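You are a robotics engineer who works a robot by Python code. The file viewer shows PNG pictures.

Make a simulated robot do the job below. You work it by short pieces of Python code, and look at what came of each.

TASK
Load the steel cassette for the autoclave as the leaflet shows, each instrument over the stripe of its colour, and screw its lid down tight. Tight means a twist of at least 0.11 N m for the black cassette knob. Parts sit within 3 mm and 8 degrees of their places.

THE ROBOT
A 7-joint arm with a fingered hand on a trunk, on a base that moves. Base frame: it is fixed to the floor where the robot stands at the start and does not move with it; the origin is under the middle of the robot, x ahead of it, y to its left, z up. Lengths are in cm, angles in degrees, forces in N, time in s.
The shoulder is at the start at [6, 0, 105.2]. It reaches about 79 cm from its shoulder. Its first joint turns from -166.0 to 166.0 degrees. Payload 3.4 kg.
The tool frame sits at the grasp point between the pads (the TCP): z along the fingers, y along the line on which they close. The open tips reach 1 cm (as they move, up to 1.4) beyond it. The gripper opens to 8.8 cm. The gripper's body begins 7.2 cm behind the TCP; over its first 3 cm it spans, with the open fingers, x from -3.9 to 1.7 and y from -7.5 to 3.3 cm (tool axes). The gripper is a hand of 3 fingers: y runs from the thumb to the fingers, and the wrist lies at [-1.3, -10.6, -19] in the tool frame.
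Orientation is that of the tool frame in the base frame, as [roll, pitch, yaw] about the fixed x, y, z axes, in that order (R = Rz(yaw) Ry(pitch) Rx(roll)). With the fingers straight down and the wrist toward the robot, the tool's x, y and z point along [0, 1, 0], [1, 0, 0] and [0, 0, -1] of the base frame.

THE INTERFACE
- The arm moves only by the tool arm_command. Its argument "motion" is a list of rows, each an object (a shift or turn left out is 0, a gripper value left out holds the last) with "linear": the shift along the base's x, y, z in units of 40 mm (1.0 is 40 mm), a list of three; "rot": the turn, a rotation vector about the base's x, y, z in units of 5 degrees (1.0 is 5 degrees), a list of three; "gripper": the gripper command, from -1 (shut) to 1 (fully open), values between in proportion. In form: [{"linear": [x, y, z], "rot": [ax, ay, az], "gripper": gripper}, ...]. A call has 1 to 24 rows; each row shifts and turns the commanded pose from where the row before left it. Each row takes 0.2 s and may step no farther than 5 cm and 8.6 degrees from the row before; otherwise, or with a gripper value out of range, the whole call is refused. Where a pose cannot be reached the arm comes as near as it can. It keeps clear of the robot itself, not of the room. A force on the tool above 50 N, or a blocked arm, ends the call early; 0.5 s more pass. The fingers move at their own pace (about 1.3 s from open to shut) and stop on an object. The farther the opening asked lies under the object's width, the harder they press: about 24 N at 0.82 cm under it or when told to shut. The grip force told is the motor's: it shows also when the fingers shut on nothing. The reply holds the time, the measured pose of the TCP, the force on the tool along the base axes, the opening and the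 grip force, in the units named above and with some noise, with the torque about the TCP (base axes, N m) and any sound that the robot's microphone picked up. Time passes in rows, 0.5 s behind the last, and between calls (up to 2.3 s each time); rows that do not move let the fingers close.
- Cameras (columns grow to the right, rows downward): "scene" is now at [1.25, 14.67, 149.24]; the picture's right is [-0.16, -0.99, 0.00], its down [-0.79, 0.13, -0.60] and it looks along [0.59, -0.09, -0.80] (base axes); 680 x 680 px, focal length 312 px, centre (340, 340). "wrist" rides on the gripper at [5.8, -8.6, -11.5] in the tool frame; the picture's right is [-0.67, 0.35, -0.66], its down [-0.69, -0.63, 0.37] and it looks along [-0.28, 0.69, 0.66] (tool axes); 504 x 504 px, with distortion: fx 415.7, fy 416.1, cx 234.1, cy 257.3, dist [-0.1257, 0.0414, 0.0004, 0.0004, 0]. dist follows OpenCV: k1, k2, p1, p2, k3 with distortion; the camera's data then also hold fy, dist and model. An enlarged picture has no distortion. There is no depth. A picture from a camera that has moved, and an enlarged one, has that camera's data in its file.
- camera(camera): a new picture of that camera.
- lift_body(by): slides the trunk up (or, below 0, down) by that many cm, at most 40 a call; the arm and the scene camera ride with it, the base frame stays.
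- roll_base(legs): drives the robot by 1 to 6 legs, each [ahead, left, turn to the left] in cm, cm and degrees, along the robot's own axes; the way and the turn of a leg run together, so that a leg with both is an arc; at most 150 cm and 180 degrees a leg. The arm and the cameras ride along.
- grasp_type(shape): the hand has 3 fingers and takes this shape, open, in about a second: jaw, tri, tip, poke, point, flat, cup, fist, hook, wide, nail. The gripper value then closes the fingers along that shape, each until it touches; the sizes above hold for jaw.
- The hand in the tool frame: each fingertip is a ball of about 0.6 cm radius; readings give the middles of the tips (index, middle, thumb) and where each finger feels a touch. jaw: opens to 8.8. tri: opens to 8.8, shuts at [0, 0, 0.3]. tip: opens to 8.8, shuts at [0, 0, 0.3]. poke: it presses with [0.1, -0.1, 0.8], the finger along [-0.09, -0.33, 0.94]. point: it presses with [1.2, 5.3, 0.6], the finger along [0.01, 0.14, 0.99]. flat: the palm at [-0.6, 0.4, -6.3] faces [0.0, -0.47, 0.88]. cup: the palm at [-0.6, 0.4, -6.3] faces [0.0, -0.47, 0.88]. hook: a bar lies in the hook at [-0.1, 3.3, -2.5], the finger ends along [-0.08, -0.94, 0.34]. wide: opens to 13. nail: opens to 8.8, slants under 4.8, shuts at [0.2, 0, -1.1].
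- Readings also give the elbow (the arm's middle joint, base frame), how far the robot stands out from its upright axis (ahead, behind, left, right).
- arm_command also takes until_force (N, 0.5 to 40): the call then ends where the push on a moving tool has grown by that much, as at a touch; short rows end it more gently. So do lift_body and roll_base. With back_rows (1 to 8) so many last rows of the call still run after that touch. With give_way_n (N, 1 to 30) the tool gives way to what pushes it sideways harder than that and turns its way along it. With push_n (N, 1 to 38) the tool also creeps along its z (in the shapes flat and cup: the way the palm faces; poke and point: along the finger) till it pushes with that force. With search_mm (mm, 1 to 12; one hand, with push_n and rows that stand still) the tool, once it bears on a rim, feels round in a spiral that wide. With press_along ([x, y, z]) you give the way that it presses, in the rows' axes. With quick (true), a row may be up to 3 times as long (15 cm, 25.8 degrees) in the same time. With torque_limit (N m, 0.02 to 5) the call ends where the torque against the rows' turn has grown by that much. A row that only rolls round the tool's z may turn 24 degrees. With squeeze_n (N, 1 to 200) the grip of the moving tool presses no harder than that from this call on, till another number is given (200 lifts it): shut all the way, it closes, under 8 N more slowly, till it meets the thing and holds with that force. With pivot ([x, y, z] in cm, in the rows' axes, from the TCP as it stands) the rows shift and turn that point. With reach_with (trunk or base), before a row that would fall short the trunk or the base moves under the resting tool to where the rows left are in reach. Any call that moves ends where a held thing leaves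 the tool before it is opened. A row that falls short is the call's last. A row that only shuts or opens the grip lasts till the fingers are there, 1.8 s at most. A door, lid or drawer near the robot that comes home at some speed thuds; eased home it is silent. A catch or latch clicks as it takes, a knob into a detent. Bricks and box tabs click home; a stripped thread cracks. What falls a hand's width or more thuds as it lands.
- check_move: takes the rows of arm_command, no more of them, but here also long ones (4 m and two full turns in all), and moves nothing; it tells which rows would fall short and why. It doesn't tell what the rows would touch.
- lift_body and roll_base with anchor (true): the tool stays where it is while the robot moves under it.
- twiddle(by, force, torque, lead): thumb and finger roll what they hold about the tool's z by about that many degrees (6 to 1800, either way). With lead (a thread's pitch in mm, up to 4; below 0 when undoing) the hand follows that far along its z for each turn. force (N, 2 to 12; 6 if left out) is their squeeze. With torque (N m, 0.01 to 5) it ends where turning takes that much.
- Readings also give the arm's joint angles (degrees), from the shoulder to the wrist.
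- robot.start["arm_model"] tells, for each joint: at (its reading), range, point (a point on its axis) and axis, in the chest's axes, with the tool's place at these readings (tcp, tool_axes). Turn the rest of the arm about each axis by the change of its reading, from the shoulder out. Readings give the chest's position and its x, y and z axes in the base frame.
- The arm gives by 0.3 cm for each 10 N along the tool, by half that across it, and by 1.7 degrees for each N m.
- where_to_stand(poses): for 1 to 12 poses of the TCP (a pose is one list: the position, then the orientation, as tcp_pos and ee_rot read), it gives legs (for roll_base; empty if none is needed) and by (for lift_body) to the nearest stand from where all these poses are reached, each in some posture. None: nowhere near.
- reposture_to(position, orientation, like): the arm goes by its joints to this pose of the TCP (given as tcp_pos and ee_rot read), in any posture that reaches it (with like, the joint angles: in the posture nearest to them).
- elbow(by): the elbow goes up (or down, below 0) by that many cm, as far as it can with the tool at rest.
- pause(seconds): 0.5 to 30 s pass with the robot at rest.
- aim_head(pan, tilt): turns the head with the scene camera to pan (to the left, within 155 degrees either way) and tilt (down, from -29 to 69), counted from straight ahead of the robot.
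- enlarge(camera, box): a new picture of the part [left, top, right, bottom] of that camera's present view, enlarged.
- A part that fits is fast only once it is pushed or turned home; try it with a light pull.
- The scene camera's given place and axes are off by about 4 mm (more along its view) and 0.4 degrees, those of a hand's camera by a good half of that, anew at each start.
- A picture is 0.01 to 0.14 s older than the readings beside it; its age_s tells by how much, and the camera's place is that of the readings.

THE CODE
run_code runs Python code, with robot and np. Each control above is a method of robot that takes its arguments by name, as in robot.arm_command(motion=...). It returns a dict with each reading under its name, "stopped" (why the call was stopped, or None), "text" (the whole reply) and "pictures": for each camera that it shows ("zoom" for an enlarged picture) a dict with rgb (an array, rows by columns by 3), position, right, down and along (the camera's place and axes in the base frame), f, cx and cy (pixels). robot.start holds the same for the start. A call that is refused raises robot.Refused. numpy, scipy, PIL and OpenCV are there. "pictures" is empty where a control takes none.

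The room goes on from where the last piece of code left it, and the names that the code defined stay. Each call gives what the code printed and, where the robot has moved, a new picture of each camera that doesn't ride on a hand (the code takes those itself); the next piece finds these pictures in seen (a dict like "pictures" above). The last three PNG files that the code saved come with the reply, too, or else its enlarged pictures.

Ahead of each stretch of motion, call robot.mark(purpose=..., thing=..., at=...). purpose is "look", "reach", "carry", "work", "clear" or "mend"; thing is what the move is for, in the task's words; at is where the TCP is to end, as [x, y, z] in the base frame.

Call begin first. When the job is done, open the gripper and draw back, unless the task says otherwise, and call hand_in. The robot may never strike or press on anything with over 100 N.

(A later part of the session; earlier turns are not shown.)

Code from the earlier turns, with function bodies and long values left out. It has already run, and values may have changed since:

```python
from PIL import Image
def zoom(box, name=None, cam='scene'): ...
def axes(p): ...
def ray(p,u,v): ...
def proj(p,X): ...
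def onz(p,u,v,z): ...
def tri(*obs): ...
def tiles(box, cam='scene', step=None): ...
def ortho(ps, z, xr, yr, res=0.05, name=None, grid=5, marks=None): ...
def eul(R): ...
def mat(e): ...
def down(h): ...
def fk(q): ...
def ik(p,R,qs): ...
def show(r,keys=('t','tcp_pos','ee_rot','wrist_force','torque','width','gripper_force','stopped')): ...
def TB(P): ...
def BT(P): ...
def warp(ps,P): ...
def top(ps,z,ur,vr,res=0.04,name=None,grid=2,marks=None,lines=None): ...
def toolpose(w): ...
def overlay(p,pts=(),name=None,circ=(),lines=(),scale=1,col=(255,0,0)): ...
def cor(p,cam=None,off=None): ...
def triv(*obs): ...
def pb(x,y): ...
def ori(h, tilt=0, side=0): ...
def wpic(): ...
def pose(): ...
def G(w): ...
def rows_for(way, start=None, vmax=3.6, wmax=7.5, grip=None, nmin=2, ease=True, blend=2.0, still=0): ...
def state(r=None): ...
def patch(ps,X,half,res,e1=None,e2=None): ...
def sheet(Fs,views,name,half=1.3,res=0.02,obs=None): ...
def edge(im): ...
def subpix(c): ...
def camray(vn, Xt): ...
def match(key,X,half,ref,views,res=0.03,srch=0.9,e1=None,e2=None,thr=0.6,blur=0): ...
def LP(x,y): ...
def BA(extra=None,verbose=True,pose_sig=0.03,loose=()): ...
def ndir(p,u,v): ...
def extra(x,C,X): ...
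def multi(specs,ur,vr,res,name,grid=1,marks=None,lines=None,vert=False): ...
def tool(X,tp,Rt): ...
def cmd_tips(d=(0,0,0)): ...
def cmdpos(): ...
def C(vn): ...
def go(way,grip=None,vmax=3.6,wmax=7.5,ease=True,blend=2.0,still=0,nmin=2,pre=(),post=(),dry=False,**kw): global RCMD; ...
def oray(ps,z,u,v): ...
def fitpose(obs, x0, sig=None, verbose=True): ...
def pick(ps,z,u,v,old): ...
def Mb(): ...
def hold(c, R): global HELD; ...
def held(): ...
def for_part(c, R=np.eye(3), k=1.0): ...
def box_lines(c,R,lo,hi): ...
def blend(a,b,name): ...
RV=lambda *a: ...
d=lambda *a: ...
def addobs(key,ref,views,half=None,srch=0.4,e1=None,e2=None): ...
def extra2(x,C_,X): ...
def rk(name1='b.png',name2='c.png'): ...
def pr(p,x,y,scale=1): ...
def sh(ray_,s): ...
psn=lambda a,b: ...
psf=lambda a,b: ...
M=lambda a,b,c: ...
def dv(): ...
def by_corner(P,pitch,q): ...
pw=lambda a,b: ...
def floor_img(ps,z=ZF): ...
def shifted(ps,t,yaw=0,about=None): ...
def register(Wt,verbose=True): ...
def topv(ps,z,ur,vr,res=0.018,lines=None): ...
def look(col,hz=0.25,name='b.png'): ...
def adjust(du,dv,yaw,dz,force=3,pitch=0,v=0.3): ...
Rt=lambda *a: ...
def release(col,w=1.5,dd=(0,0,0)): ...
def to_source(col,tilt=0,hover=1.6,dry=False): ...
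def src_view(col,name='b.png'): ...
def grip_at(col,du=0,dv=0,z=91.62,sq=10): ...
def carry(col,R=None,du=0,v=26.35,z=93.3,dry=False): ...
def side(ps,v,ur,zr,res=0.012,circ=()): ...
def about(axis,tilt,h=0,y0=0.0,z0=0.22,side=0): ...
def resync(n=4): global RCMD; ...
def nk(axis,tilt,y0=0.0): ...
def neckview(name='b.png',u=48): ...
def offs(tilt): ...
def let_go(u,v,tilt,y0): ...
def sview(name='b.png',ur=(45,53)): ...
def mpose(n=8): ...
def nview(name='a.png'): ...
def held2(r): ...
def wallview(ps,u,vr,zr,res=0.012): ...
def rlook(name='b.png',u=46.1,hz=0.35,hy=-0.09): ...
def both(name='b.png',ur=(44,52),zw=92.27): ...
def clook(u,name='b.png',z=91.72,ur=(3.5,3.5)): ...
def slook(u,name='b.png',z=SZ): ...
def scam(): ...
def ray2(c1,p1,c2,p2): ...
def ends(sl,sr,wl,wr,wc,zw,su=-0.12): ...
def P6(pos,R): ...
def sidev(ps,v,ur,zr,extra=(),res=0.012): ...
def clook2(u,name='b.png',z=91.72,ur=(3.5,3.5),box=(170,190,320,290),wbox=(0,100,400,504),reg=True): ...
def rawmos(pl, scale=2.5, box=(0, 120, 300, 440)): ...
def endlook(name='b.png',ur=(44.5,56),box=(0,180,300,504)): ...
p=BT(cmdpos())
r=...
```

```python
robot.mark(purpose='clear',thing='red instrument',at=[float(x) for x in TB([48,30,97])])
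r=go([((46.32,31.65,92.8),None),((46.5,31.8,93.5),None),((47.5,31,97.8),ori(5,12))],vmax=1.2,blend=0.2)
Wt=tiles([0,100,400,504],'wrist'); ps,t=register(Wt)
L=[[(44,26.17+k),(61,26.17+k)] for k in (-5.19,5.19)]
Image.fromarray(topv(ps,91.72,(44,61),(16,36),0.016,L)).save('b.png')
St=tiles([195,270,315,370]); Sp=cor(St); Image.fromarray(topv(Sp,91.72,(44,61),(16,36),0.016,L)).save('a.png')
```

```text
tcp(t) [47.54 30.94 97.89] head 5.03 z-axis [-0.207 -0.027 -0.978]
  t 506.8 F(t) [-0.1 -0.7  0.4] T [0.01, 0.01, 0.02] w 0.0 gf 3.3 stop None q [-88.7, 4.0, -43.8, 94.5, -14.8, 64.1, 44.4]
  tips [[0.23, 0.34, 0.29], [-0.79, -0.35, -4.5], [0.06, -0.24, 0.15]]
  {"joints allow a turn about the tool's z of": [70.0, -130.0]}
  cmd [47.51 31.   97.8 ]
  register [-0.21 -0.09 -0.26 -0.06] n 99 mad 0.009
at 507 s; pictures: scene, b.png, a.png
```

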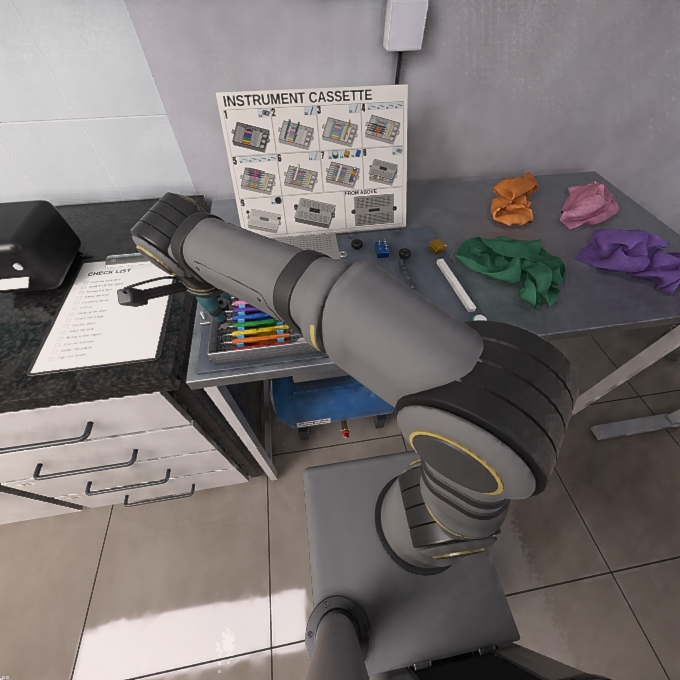

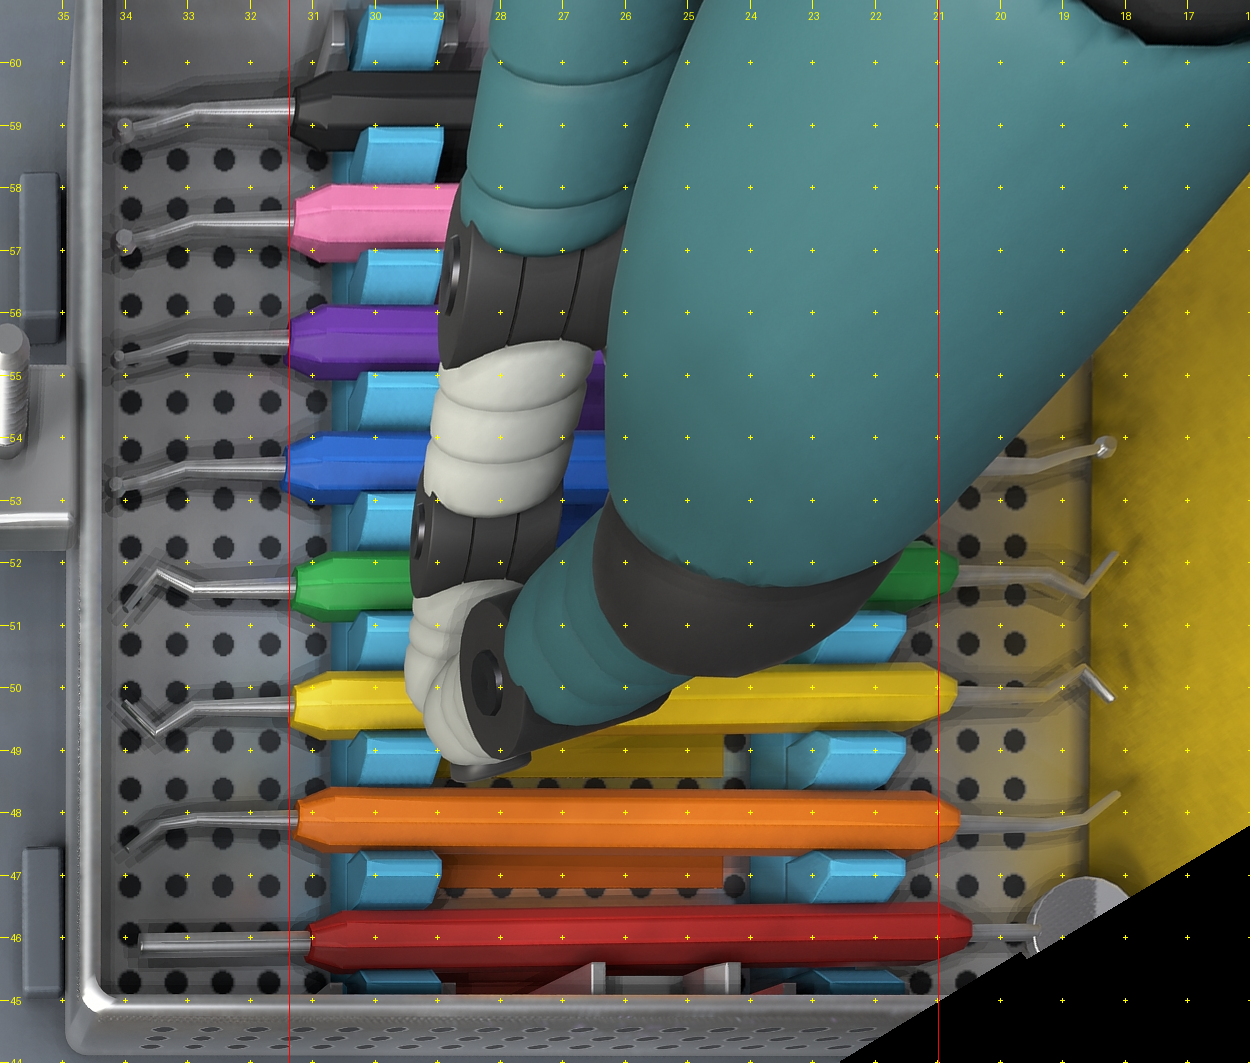

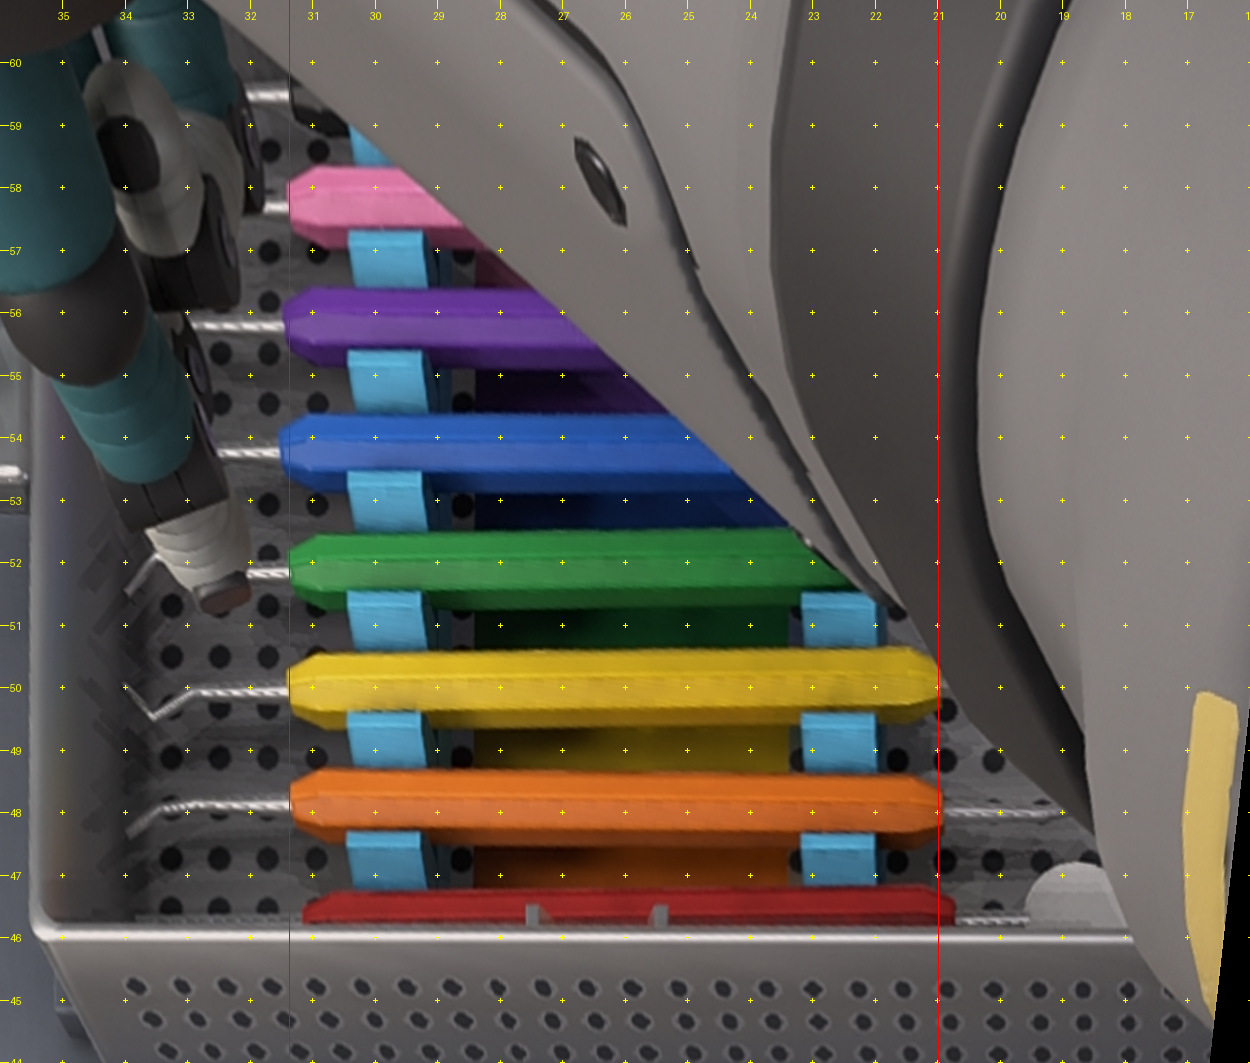

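```python
robot.mark(purpose='mend',thing='red instrument',at=[float(x) for x in TB([46.3,20.45,92.65])])
r=go([((47.2,22,96),ori(0,17)),((46.7,20.05,94),None)],vmax=2.5,blend=1.0)
r=go([((46.36,20.05,92.9),None),((46.33,20.08,92.64),None)],vmax=0.4,blend=0.1,ease=False,until_force=3)
if r['stopped']: resync()
else: r=go([((46.33,20.45,92.64),None)],vmax=0.15,ease=False,until_force=3)
if r['stopped']: resync()
Wt=tiles([0,100,400,504],'wrist'); ps,t=register(Wt); print(BT(pose()[0])+t[:3])
St=tiles([195,300,315,370]); Sp=cor(St)
Image.fromarray(np.vstack([topv(Sp,91.72,(44,51),(16,36),0.016,L),topv(ps,91.72,(44,51),(16,36),0.016,L)])).save('a.png')
```

```text
tcp(t) [46.72 20.18 93.92] head 0.07 z-axis [-0.291 -0.001 -0.957]
  t 508.8 F(t) [-0.5 -0.3  1. ] T [-0.02, 0.0, 0.0] w 0.0 gf 3.3 stop None q [-86.9, -14.9, -47.8, 113.8, -26.5, 62.3, 47.9]
  tips [[0.23, 0.34, 0.29], [-0.79, -0.35, -4.5], [0.06, -0.24, 0.15]]
  {"joints allow a turn about the tool's z of": [100.0, -160.0]}
  cmd [46.69 20.04 94.01]
tcp(t) [46.46 20.01 92.71] head 0.12 z-axis [-0.291 -0.001 -0.957]
  t 510.4 F(t) [-0.2  0.1  0. ] T [-0.03, 0.03, -0.01] w 0.0 gf 2.7 stop None q [-86.2, -15.1, -47.2, 116.5, -27.1, 60.1, 49.2]
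  tips [[0.23, 0.34, 0.29], [-0.79, -0.35, -4.5], [0.06, -0.24, 0.15]]
  {"joints allow a turn about the tool's z of": [100.0, -160.0]}
  cmd [46.33 20.07 92.64]
tcp(t) [46.22 20.22 92.73] head 0.11 z-axis [-0.291 -0.    -0.957]
  t 511.9 F(t) [ 0.6 -0.9 -0.2] T [-0.01, -0.02, -0.03] w 0.0 gf 3.5 stop None q [-86.4, -14.6, -47.0, 116.4, -26.8, 60.0, 49.5]
  tips [[0.23, 0.34, 0.29], [-0.79, -0.35, -4.5], [0.06, -0.24, 0.15]]
  {"joints allow a turn about the tool's z of": [100.0, -160.0]}
  cmd [46.32 20.44 92.64]
  register [-0.11  0.03 -0.19  0.24] n 71 mad 0.003
[46.11  20.242 92.547]
at 512 s; pictures: scene, a.png
```

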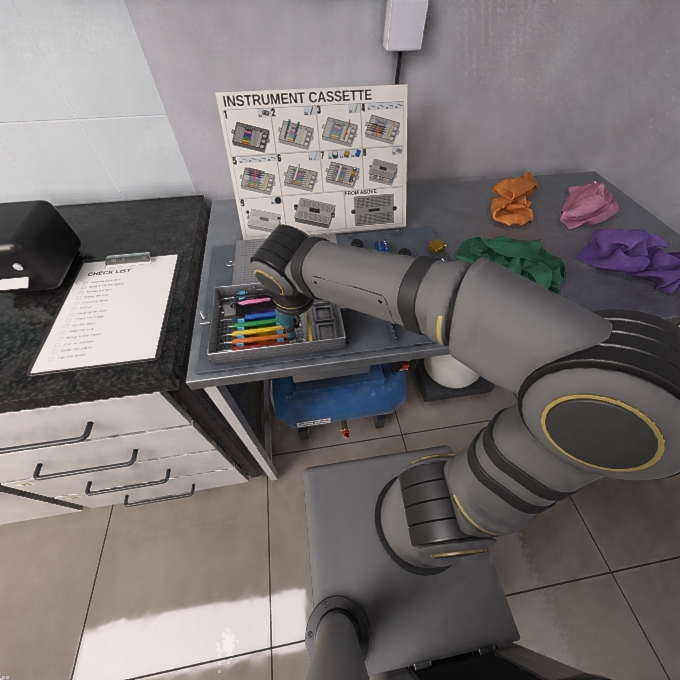

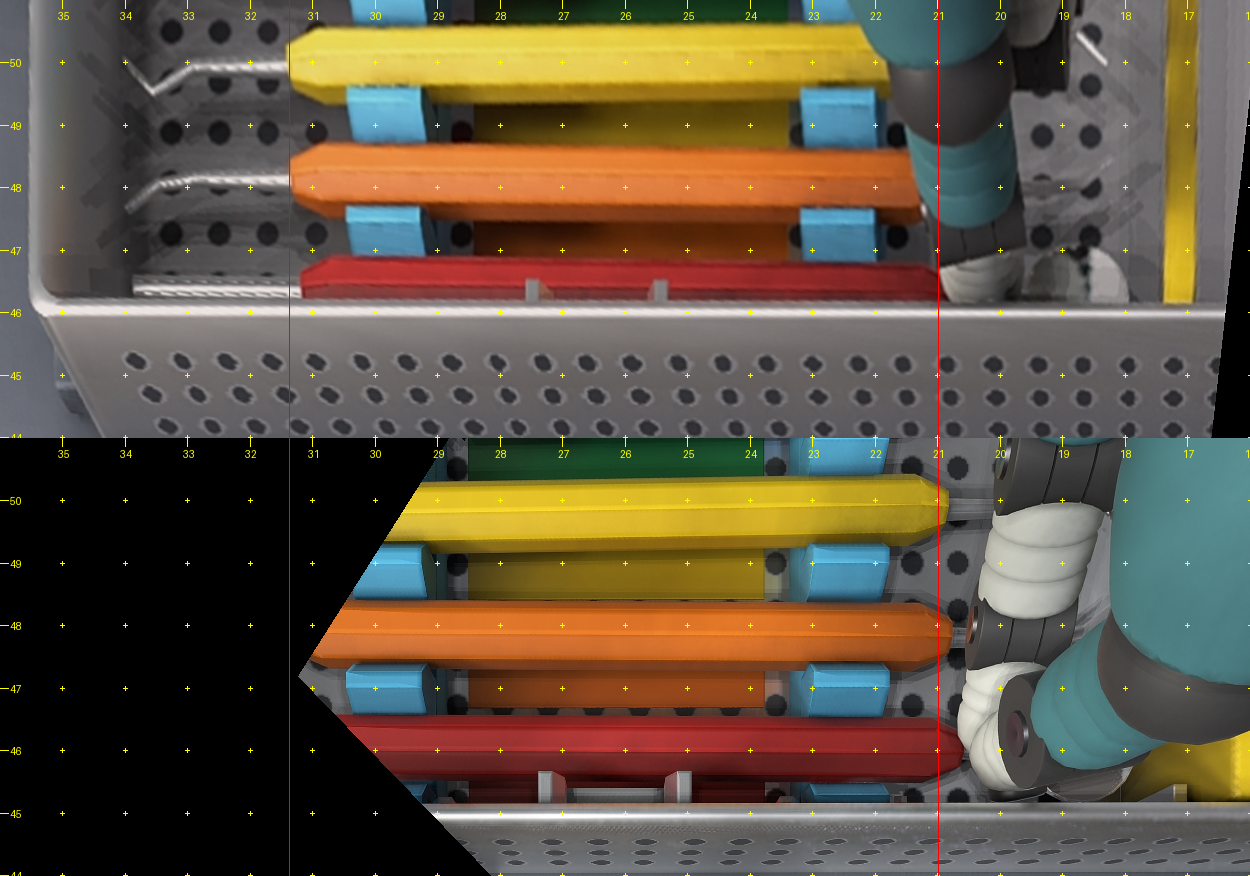

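```python
p=BT(cmdpos())
r=go([(p+[0,0.24,0],None)],vmax=0.1,ease=False,until_force=3)
if r['stopped']: resync()
Wt=tiles([0,100,400,504],'wrist'); ps,t=register(Wt); print(BT(pose()[0])+t[:3])
St=tiles([195,300,315,370]); Sp=cor(St)
Image.fromarray(np.vstack([topv(Sp,91.72,(44,51),(16,36),0.016,L),topv(ps,91.72,(44,51),(16,36),0.016,L)])).save('a.png')
```

```text
tcp(t) [46.23 20.74 92.76] head -0.03 z-axis [-0.293  0.    -0.956]
  t 513.1 F(t) [ 1.1 -1.4  0.5] T [-0.04, -0.04, -0.02] w 0.0 gf 3.3 stop None q [-86.6, -14.1, -46.7, 116.2, -26.5, 60.0, 49.8]
  tips [[0.23, 0.34, 0.29], [-0.79, -0.35, -4.5], [0.06, -0.24, 0.15]]
  {"joints allow a turn about the tool's z of": [100.0, -160.0]}
  cmd [46.31 20.69 92.64]
  register: too few matches 0
[46.228 20.737 92.756]
at 513 s; pictures: scene, a.png
```

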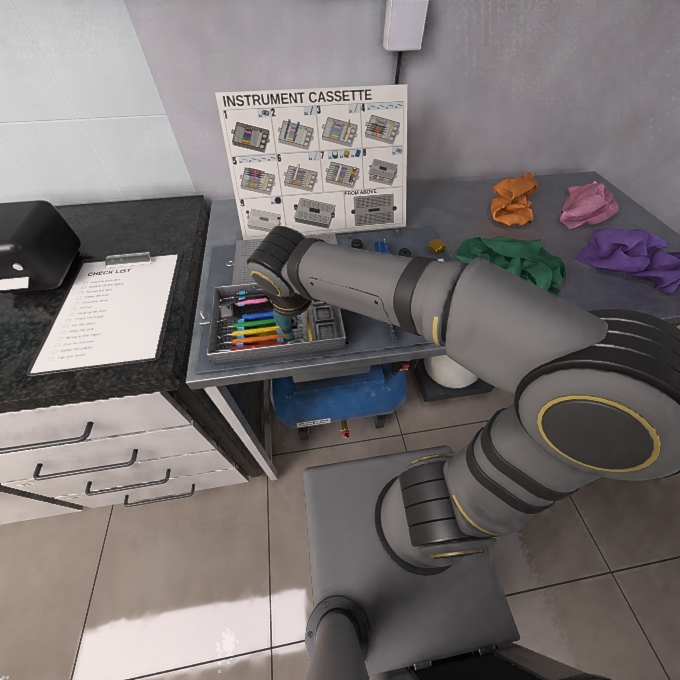

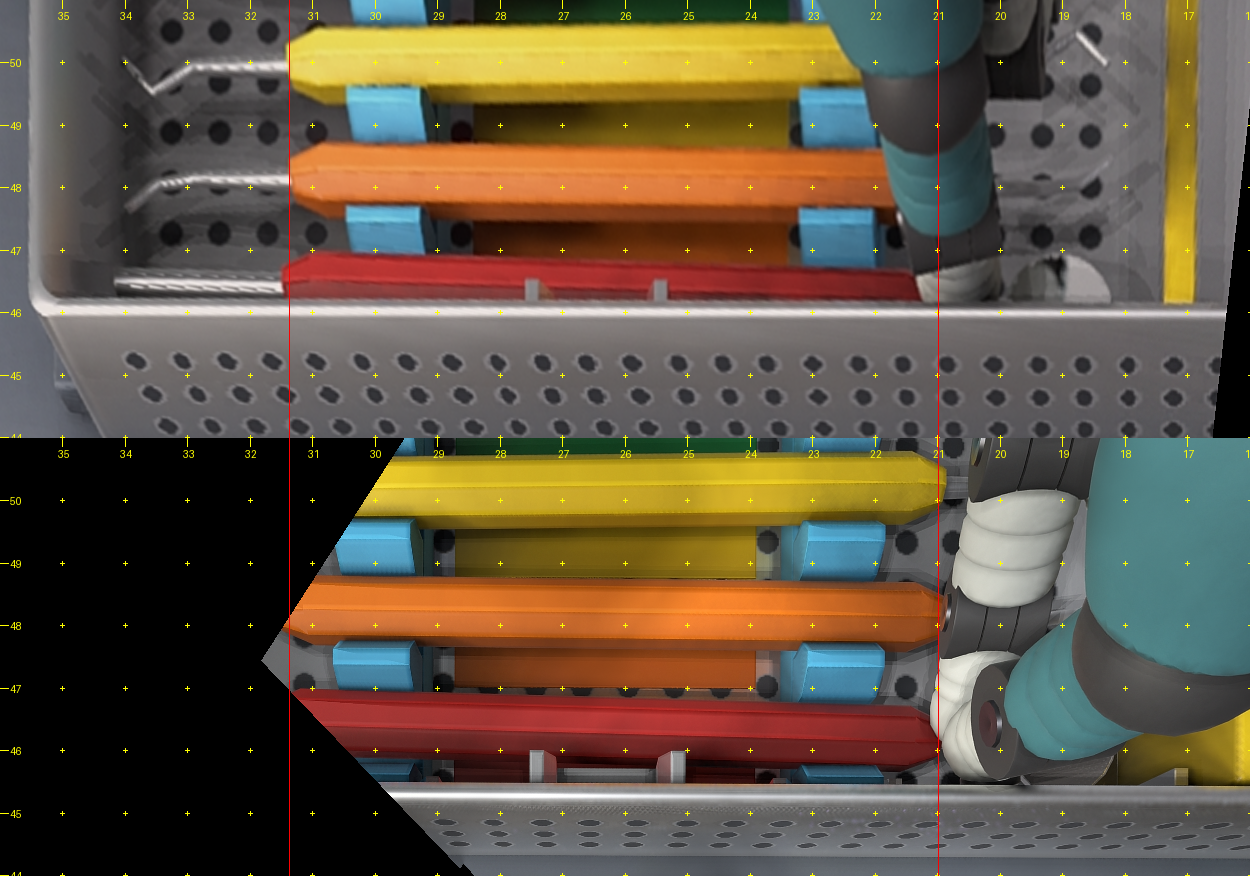

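```python
multi([('T0',90.97),('T2',90.97)],(42,74),(-21,-10),0.03,'a.png')
a=zoom([275,155,325,205])['rgb']; b=zoom([320,150,370,200])['rgb']
Image.fromarray(np.hstack([a,b])).save('b.png')
```

```text
at 513 s; pictures: a.png, b.png
```

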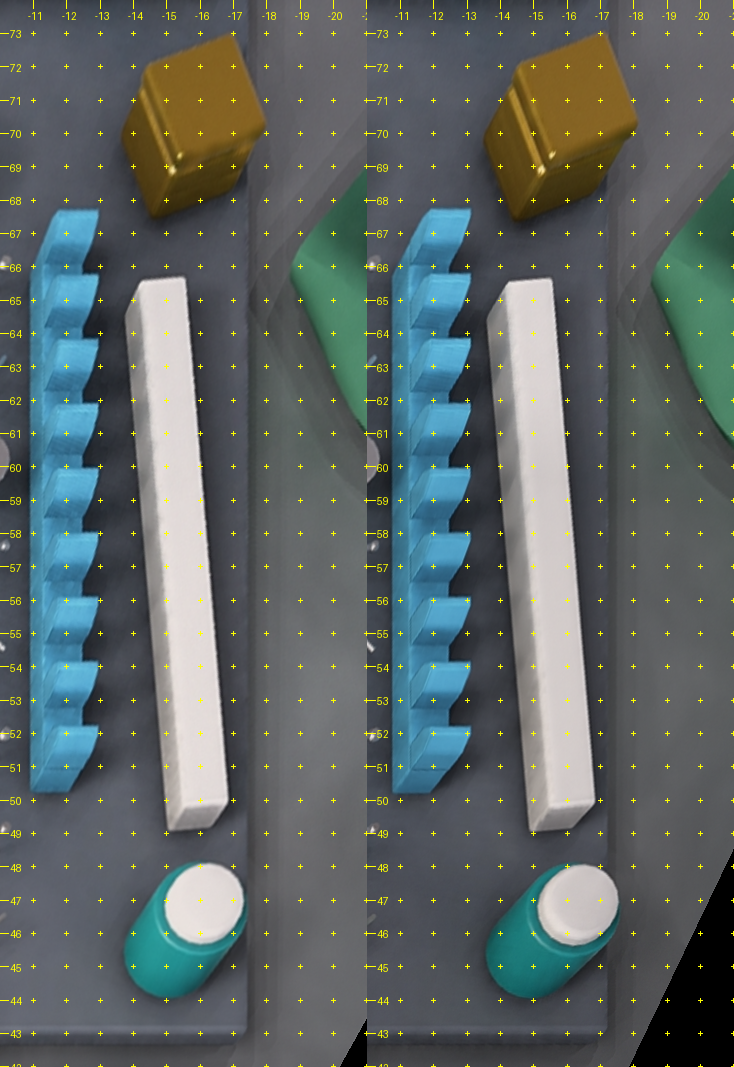

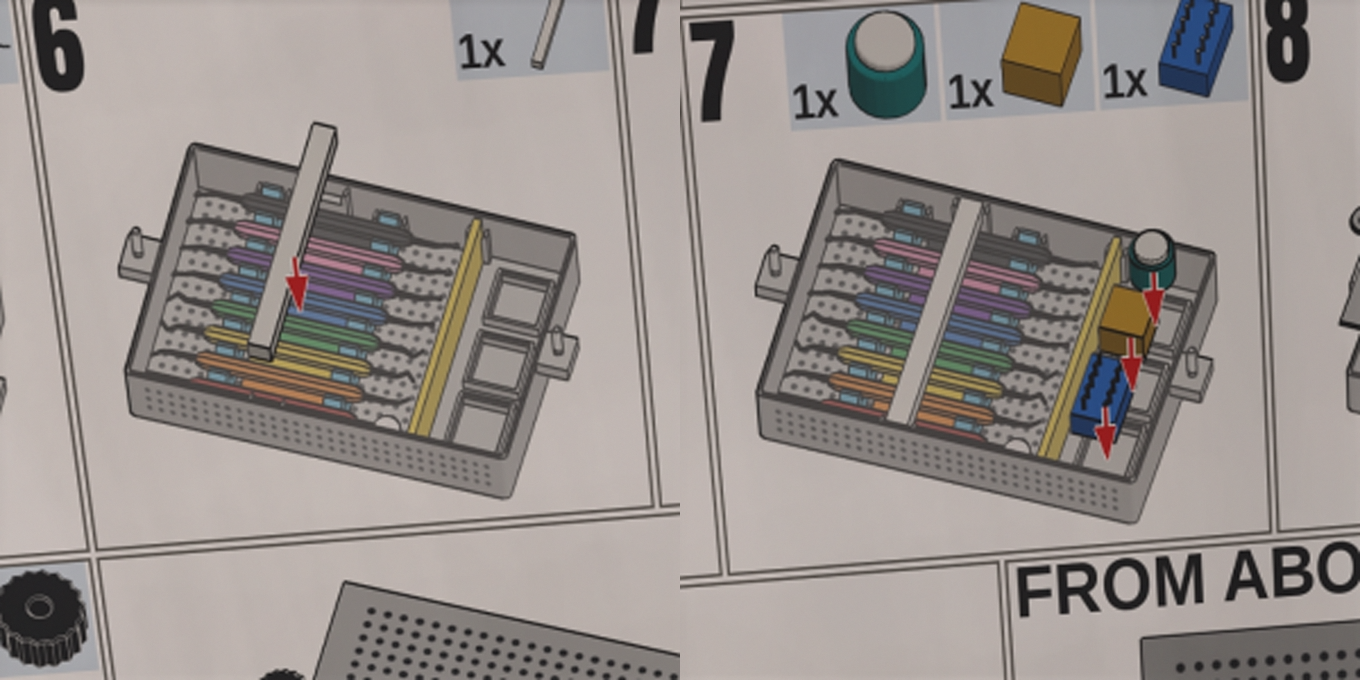

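```python
robot.mark(purpose='clear',thing='red instrument',at=[float(x) for x in TB([48,19,98.5])])
r=go([((46.35,20.5,92.85),None),((46.6,20.4,93.8),None),((48.5,18,98.5),ori(8,10))],vmax=1.6,blend=0.2)
St=tiles([195,300,315,370]); Sp=cor(St); Image.fromarray(topv(Sp,91.72,(44,51),(16,36),0.016,L)).save('a.png')
robot.mark(purpose='reach',thing='white bar',at=[float(x) for x in TB([57.75,-15.52,91.1])])
r=robot.grasp_type(shape='jaw'); state(r)
way=[((53,4,98.8),ori(50,0)),((57.7,-13,97),ori(94.5,0)),((57.7,-15.52,95),None),((57.7,-15.52,93.4),None)]
go(way,dry=True)
```

```text
tcp(t) [48.3  18.   98.58] head 7.85 z-axis [-0.175 -0.03  -0.984]
  t 515.1 F(t) [ 0.1 -0.6 -0.9] T [0.04, -0.01, -0.01] w 0.0 gf 2.9 stop None q [-85.5, -22.6, -45.1, 111.4, -33.2, 64.0, 40.6]
  tips [[0.23, 0.34, 0.29], [-0.79, -0.35, -4.5], [0.06, -0.24, 0.15]]
  {"joints allow a turn about the tool's z of": [100.0, -140.0]}
  cmd [48.48 18.   98.51]
tcp(t) [48.31 18.   98.57] head 7.82 z-axis [-0.175 -0.03  -0.984]
  t 516.0 F(t) [-0.3  0.4 -0.7] T [0.0, 0.02, -0.03] w 7.81 gf 0.1 stop None q [-85.5, -22.5, -45.1, 111.4, -33.2, 64.0, 40.6]
  tips [[0.37, 4.7, 0.32], [-0.94, 4.46, 0.39], [-0.03, -4.78, 0.16]]
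16 every row is in reach
fingertips at the last pose, as now bent (base frame): [[57.6, 1.4, 93.1], [59.0, 1.7, 93.0], [61.0, -8.0, 93.2]]
at 516 s; pictures: scene, a.png
```

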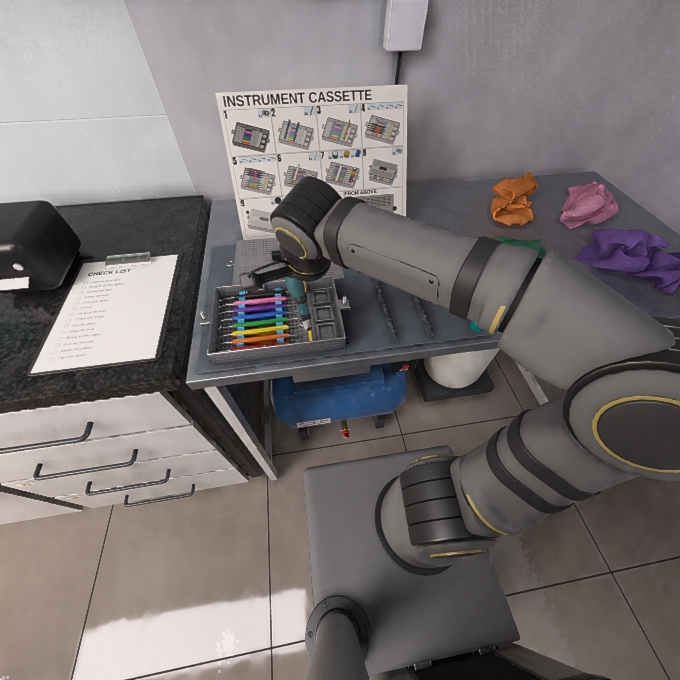

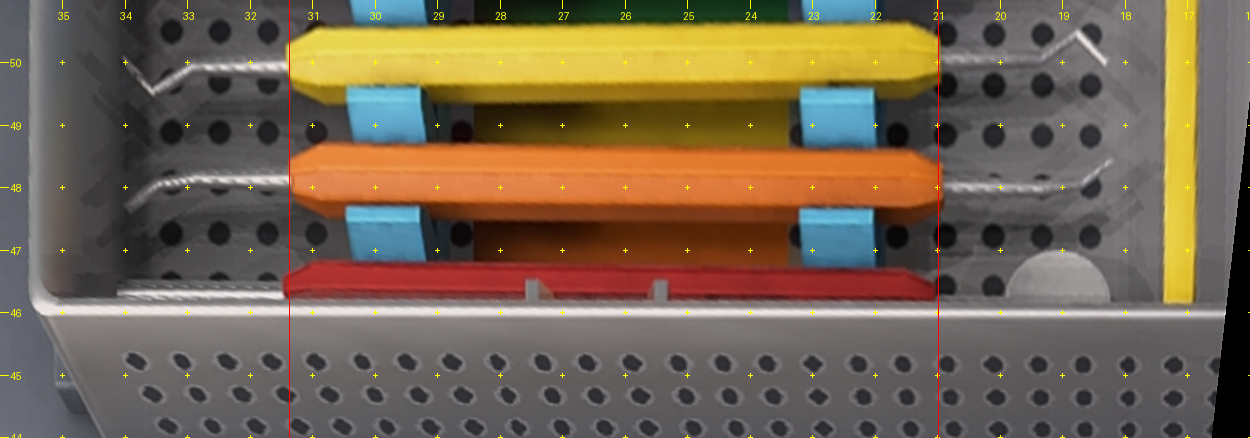

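```python
r=go(way,still=2,grip=lambda s:2.4 if s>0.2 else None,squeeze_n=15); print(BT(r['elbow']))
Wt=tiles([0,60,440,504],'wrist'); Wp=cor(Wt); print('cam',BT(Wp[0]['position']).round(2))
Image.fromarray(topv(Wp,90.97,(43,73),(-22,-8),0.025)).save('a.png')
```

```text
tcp(t) [ 57.44 -15.69  93.53] head 94.68 z-axis [-0.  0. -1.]
  t 520.6 F(t) [0.6 0.3 0. ] T [-0.01, -0.03, -0.03] w 2.42 gf 0.1 stop None q [-119.0, -67.0, -91.3, 46.6, -33.7, 111.9, -94.7]
  tips [[0.44, 1.81, 0.34], [-0.93, 1.77, 0.3], [0.01, -1.78, 0.2]]
  {'mean force': [0.09, 0.07, -0.06], "joints allow a turn about the tool's z of": [240.0, 0.0]}
  cmd [ 57.5  -15.62  93.33]
[ 30.781 -16.561 103.82 ]
cam [ 52.31 -24.73 105.03]
at 521 s; pictures: scene, a.png
```

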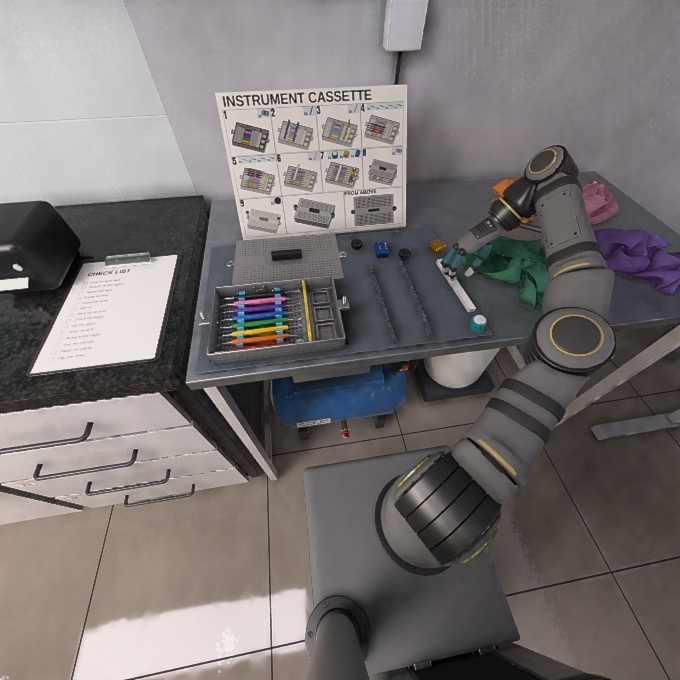

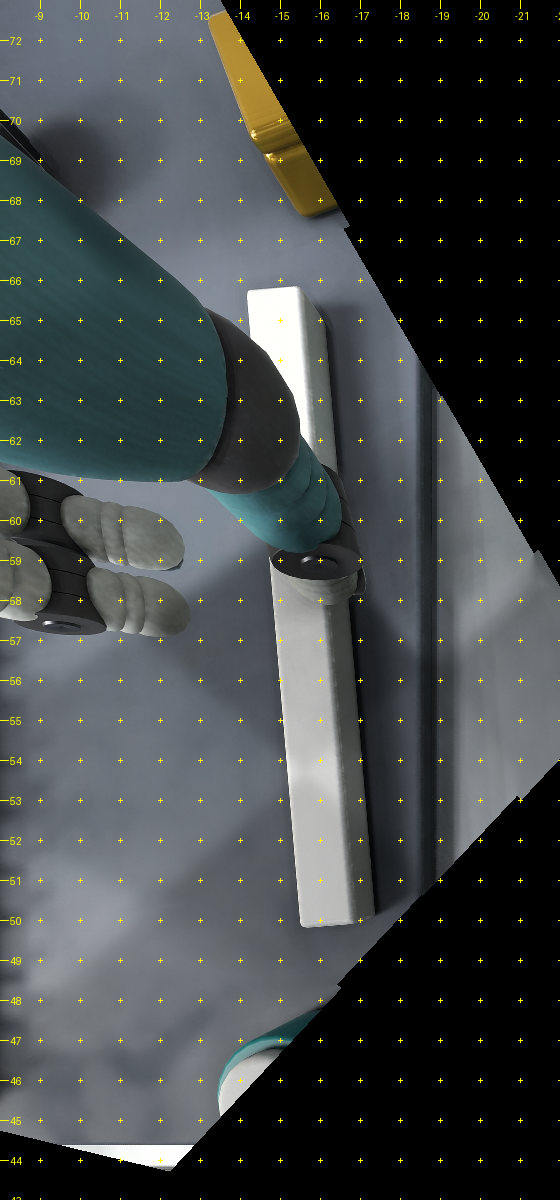

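```python
S5=cor(tiles([195,225,360,370])); S6=cor(tiles([330,215,500,345]))
p=BT(cmdpos()); pg=p+[0.31,0.08,-2.3]
go([(p+[0.31,0.08,-1],None),(pg,None)],vmax=0.6,blend=0.2,dry=True)
r=go([(p+[0.31,0.08,-1],None),(pg,None)],vmax=0.5,blend=0.2,still=1,until_force=2.5)
Image.fromarray(topv(S5,91.72,(43,63),(7,38),0.025,L)).save('a.png')
```

```text
7 every row is in reach
fingertips at the last pose, as now bent (base frame): [[58.8, -1.5, 90.7], [60.1, -1.1, 90.7], [60.3, -4.8, 90.8]]
tcp(t) [ 57.66 -15.58  91.18] head 94.69 z-axis [ 0.001 -0.001 -1.   ]
  t 522.5 F(t) [-0.3  0.3  0.6] T [0.03, 0.01, 0.01] w 2.42 gf 0.0 stop None q [-117.8, -67.4, -95.3, 50.2, -31.6, 107.9, -96.5]
  tips [[0.44, 1.81, 0.34], [-0.93, 1.77, 0.3], [0.01, -1.78, 0.2]]
  {"joints allow a turn about the tool's z of": [240.0, -10.0]}
  cmd [ 57.8  -15.54  91.03]
at 523 s; pictures: scene, a.png
```

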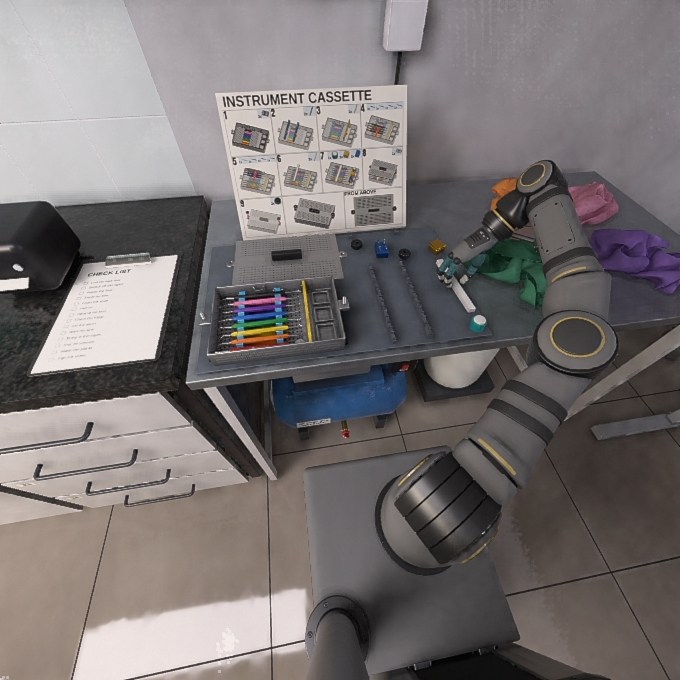

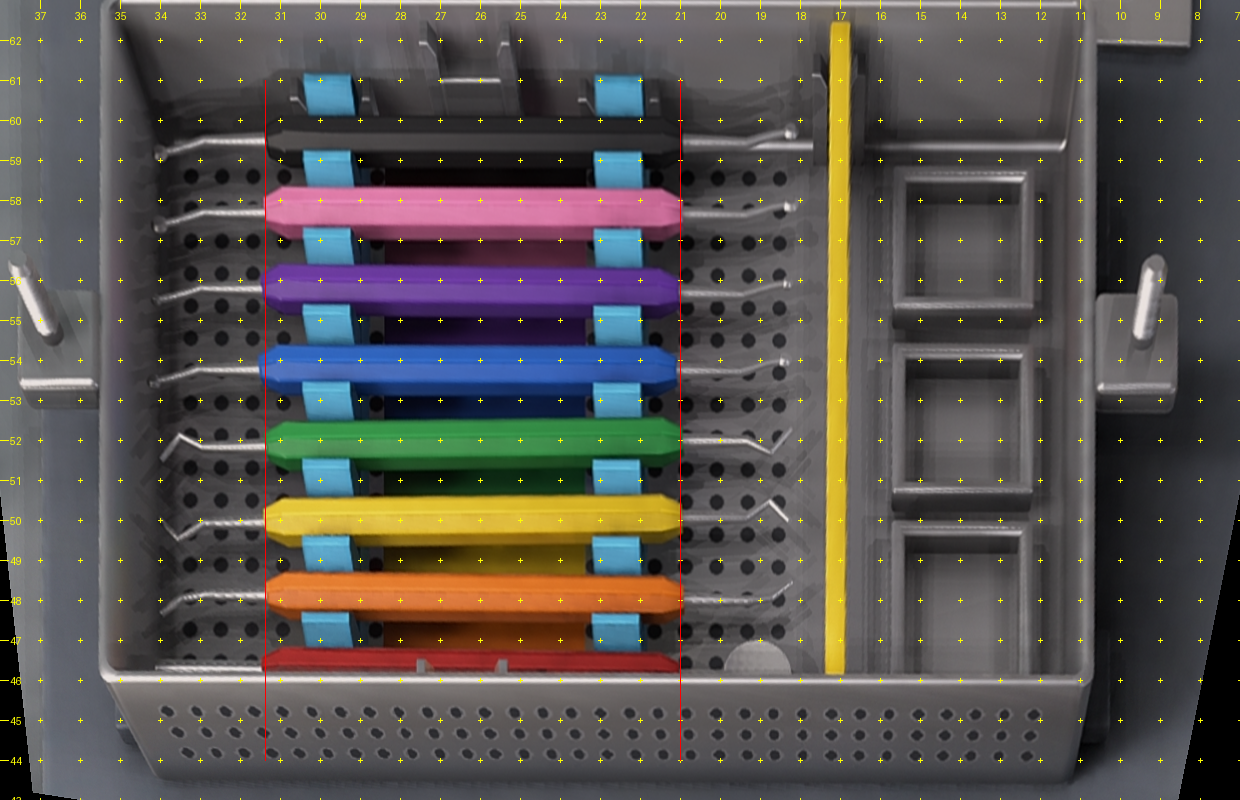

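```python
r=go([(pg+[0,0,-0.3],None)],vmax=0.08,ease=False,until_force=1.8)
if r['stopped']: resync()
r=robot.arm_command(motion=[{'linear':d(0,0,0.04),'gripper':G(1.9)},{'gripper':-1},{},{}],squeeze_n=16); state(r)
Wt=tiles([0,60,440,504],'wrist'); Wp=cor(Wt); print('cam',BT(Wp[0]['position']).round(2))
Image.fromarray(topv(Wp,90.97,(47,68),(-20,-11),0.02)).save('a.png')
```

```text
tcp(t) [ 57.63 -15.54  90.75] head 94.68 z-axis [-0.    -0.001 -1.   ]
  t 523.7 F(t) [0.9 0.7 2. ] T [0.03, 0.02, 0.03] w 2.42 gf 0.2 stop None q [-117.2, -67.5, -95.3, 51.5, -31.7, 107.1, -96.4]
  tips [[0.44, 1.81, 0.34], [-0.93, 1.77, 0.3], [0.01, -1.78, 0.2]]
  {'touch': [[0.84, 1.95, 1.0], None, [0.35, -2.1, 0.98]], "joints allow a turn about the tool's z of": [240.0, -10.0]}
  cmd [ 57.8  -15.54  90.71]
tcp(t) [ 57.63 -15.57  90.73] head 94.68 z-axis [-0.    -0.001 -1.   ]
  t 524.9 F(t) [-0.7  0.4  0.8] T [-0.03, 0.0, 0.0] w 1.55 gf 15.7 stop None q [-117.2, -67.6, -95.3, 51.5, -31.7, 107.1, -96.4]
  tips [[0.43, 1.15, 0.27], [-0.99, 1.32, 0.32], [0.03, -0.87, 0.1]]
  {'mean force': [0.16, 0.27, 0.64], 'touch': [[0.43, 0.88, 0.28], [-0.98, 0.96, 0.27], [-0.05, -0.51, 0.03]], "joints allow a turn about the tool's z of": [240.0, -10.0]}
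cam [ 52.5  -24.6  102.24]
at 525 s; pictures: scene, a.png
```

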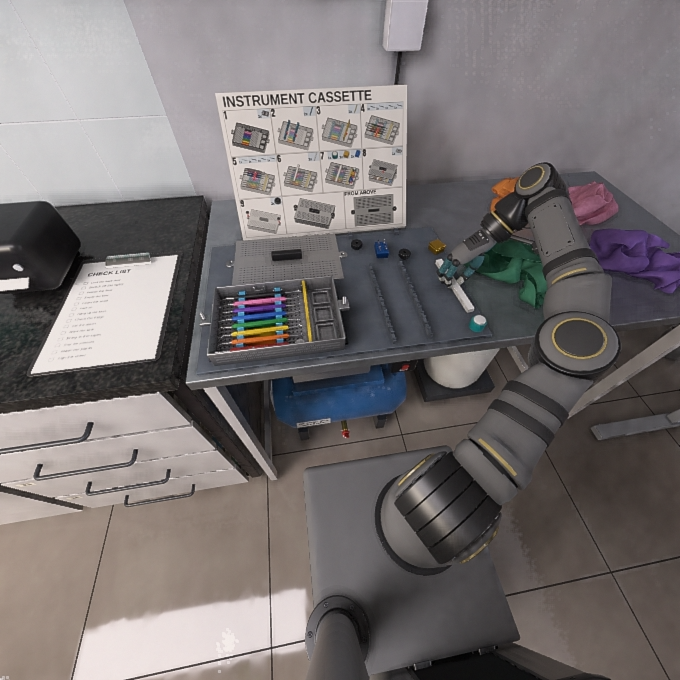

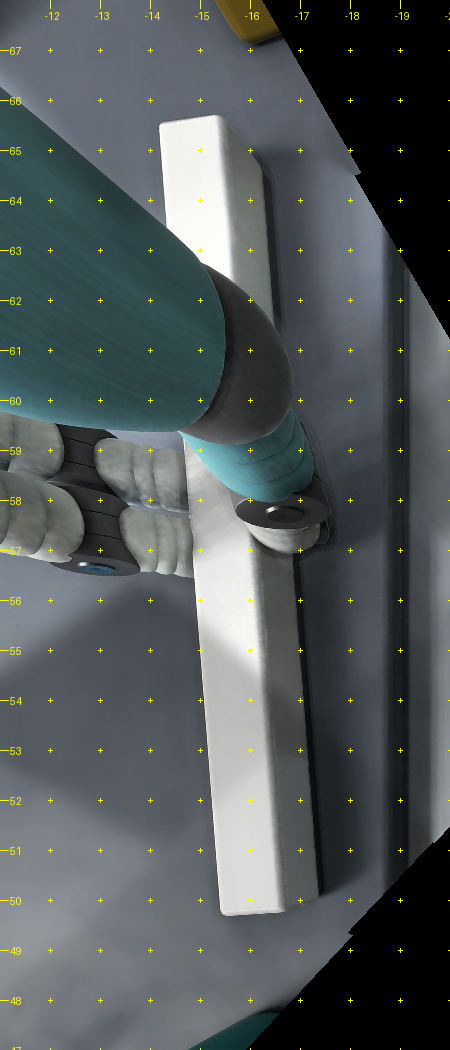

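```python
robot.mark(purpose='carry',thing='white bar',at=[float(x) for x in TB([52.7,26.0,93.3])])
p=BT(cmdpos())
way=[(p+[0,0,2.5],None),((57,-11,98.5),None),((52.9,22.5,98.5),ori(90,0)),((52.8,26.07,97),None),((52.8,26.07,95.1),None)]
go(way,dry=True)
r=go(way,still=2); print(BT(r['elbow']))
Wt=tiles([0,60,440,504],'wrist'); ps,t=register(Wt); print('true',(BT(pose()[0])+t[:3]).round(2),'cam',BT(ps[0]['position']).round(2))
Sp=cor(tiles([205,265,315,370]))
LB=[[(44.6,26.17+k),(60.7,26.17+k)] for k in (-0.66,0.66)]+[[(52.67+k,25),(52.67+k,27.4)] for k in (-7.89,7.89)]
Image.fromarray(np.hstack([topv(Sp,95.15,(42,63),(21,31),0.02,LB),topv(ps,95.15,(42,63),(21,31),0.02,LB)])).save('a.png')
```

```text
16 every row is in reach
fingertips at the last pose, as now bent (base frame): [[45.5, 37.6, 94.8], [46.9, 38.0, 94.8], [46.4, 35.6, 95.0]]
tcp(t) [52.46 25.93 95.09] head 90.17 z-axis [-0.001 -0.004 -1.   ]
  t 528.6 F(t) [-0.   0.3 -0.3] T [-0.01, -0.01, -0.02] w 1.26 gf 16.4 stop None q [-137.2, -42.1, -89.9, 92.9, -15.4, 61.3, -48.6]
  tips [[0.5, 1.21, 0.3], [-0.94, 1.18, 0.33], [0.1, -0.91, 0.23]]
  {'mean force': [-0.15, 0.13, -0.95], 'touch': [[0.47, 0.81, 0.23], [-0.92, 0.78, 0.28], [0.06, -0.62, 0.23]], "joints allow a turn about the tool's z of": [190.0, -50.0]}
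  cmd [52.77 26.04 95.12]
[ 31.705  -6.533 112.68 ]
  register [-0.19  0.13 -0.03  0.47] n 35 mad 0.008
true [52.27 26.06 95.06] cam [ 46.54  17.45 106.6 ]
at 529 s; pictures: scene, a.png
```

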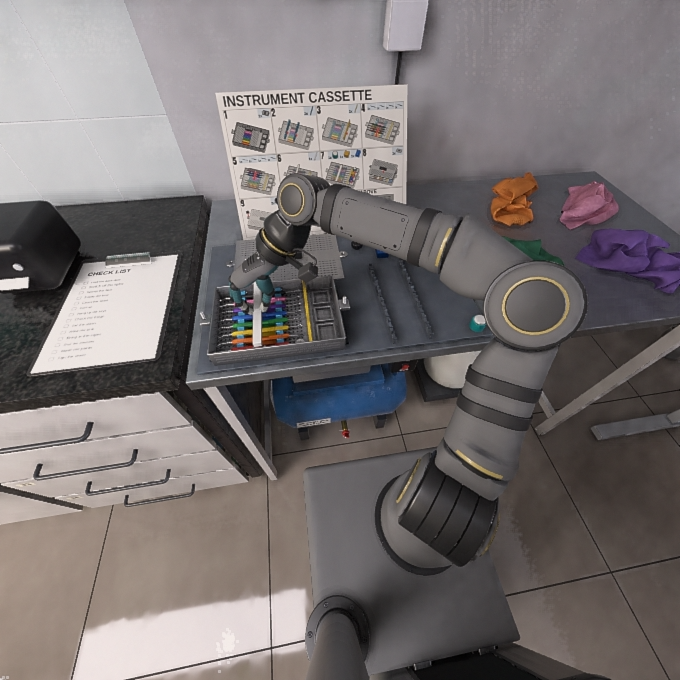

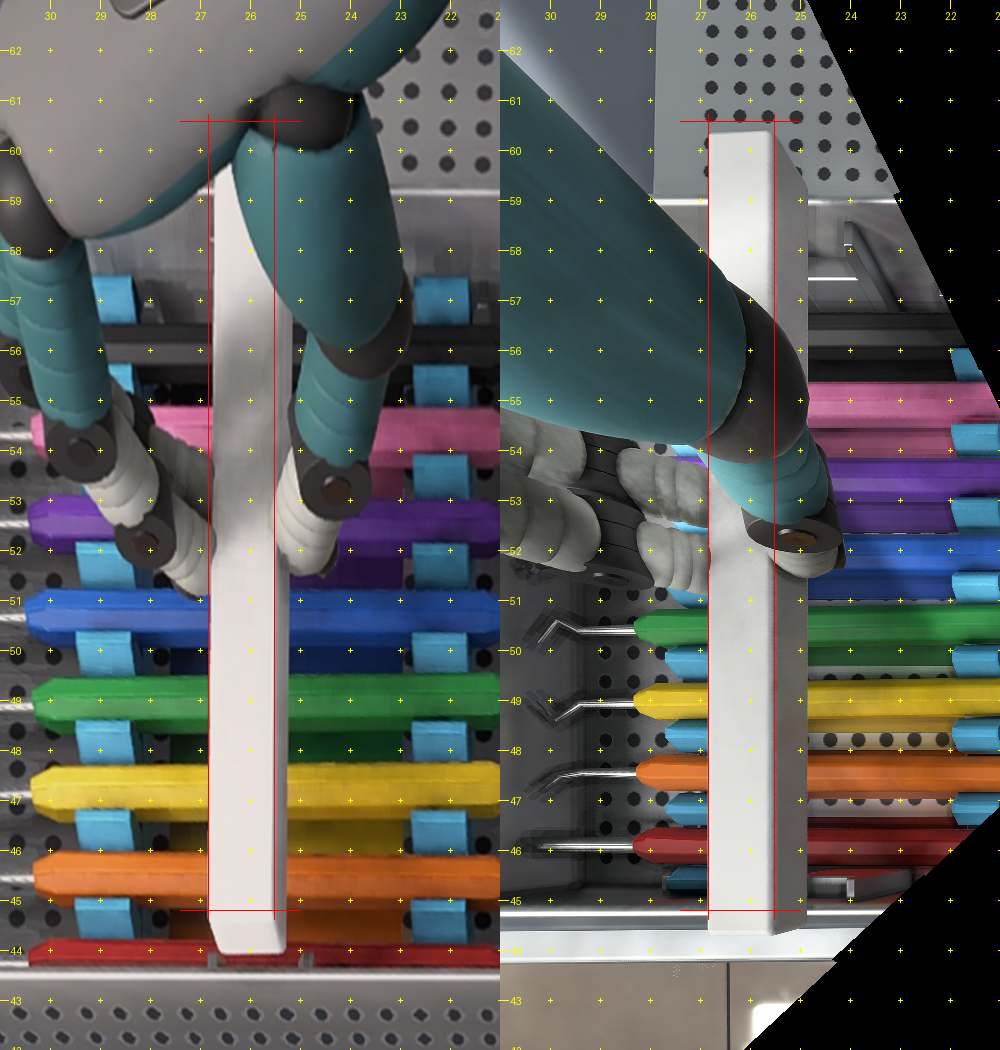

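```python
p=BT(cmdpos())
r=go([(p+[0.39,0.07,-0.3],None),(p+[0.39,0.07,-2.05],None)],vmax=0.3,ease=False,blend=0.05,until_force=3)
if r['stopped']: resync()
Wt=tiles([0,60,440,504],'wrist'); ps,t=register(Wt); tp=BT(pose()[0])+t[:3]; print('true',tp.round(2),'cam',BT(ps[0]['position']).round(2))
Sp=cor(tiles([205,265,315,370])); zt=tp[2]+0.27
Image.fromarray(np.hstack([topv(Sp,zt,(42,63),(21,31),0.02,LB),topv(ps,zt,(42,63),(21,31),0.02,LB)])).save('a.png')
```

```text
tcp(t) [52.98 26.25 93.34] head 90.23 z-axis [ 0.001 -0.004 -1.   ]
  t 531.1 F(t) [-1.5 -1.1  1.6] T [0.06, 0.03, 0.02] w 1.21 gf 16.1 stop stopped in row 8: the force on the tool changed by as much as was asked; the commanded pose now lies on the row's line, as far along as the tool got q [-138.5, -43.7, -92.2, 94.2, -16.7, 58.8, -49.3]
  tips [[0.5, 1.21, 0.3], [-0.94, 1.18, 0.33], [0.14, -1.02, 0.18]]
  {'touch': [[0.47, 0.73, 0.29], [-0.94, 0.81, 0.28], [0.12, -0.62, 0.16]], "joints allow a turn about the tool's z of": [190.0, -50.0], 'stopped in row 8': "the force on the tool changed by as much as was asked; the commanded pose now lies on the row's line, as far along as the tool got"}
  cmd [53.18 26.11 93.28]
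  register [-0.2  -0.03 -0.25  0.42] n 27 mad 0.007
true [52.78 26.22 93.09] cam [ 47.02  17.61 104.62]
at 531 s; pictures: scene, a.png
```

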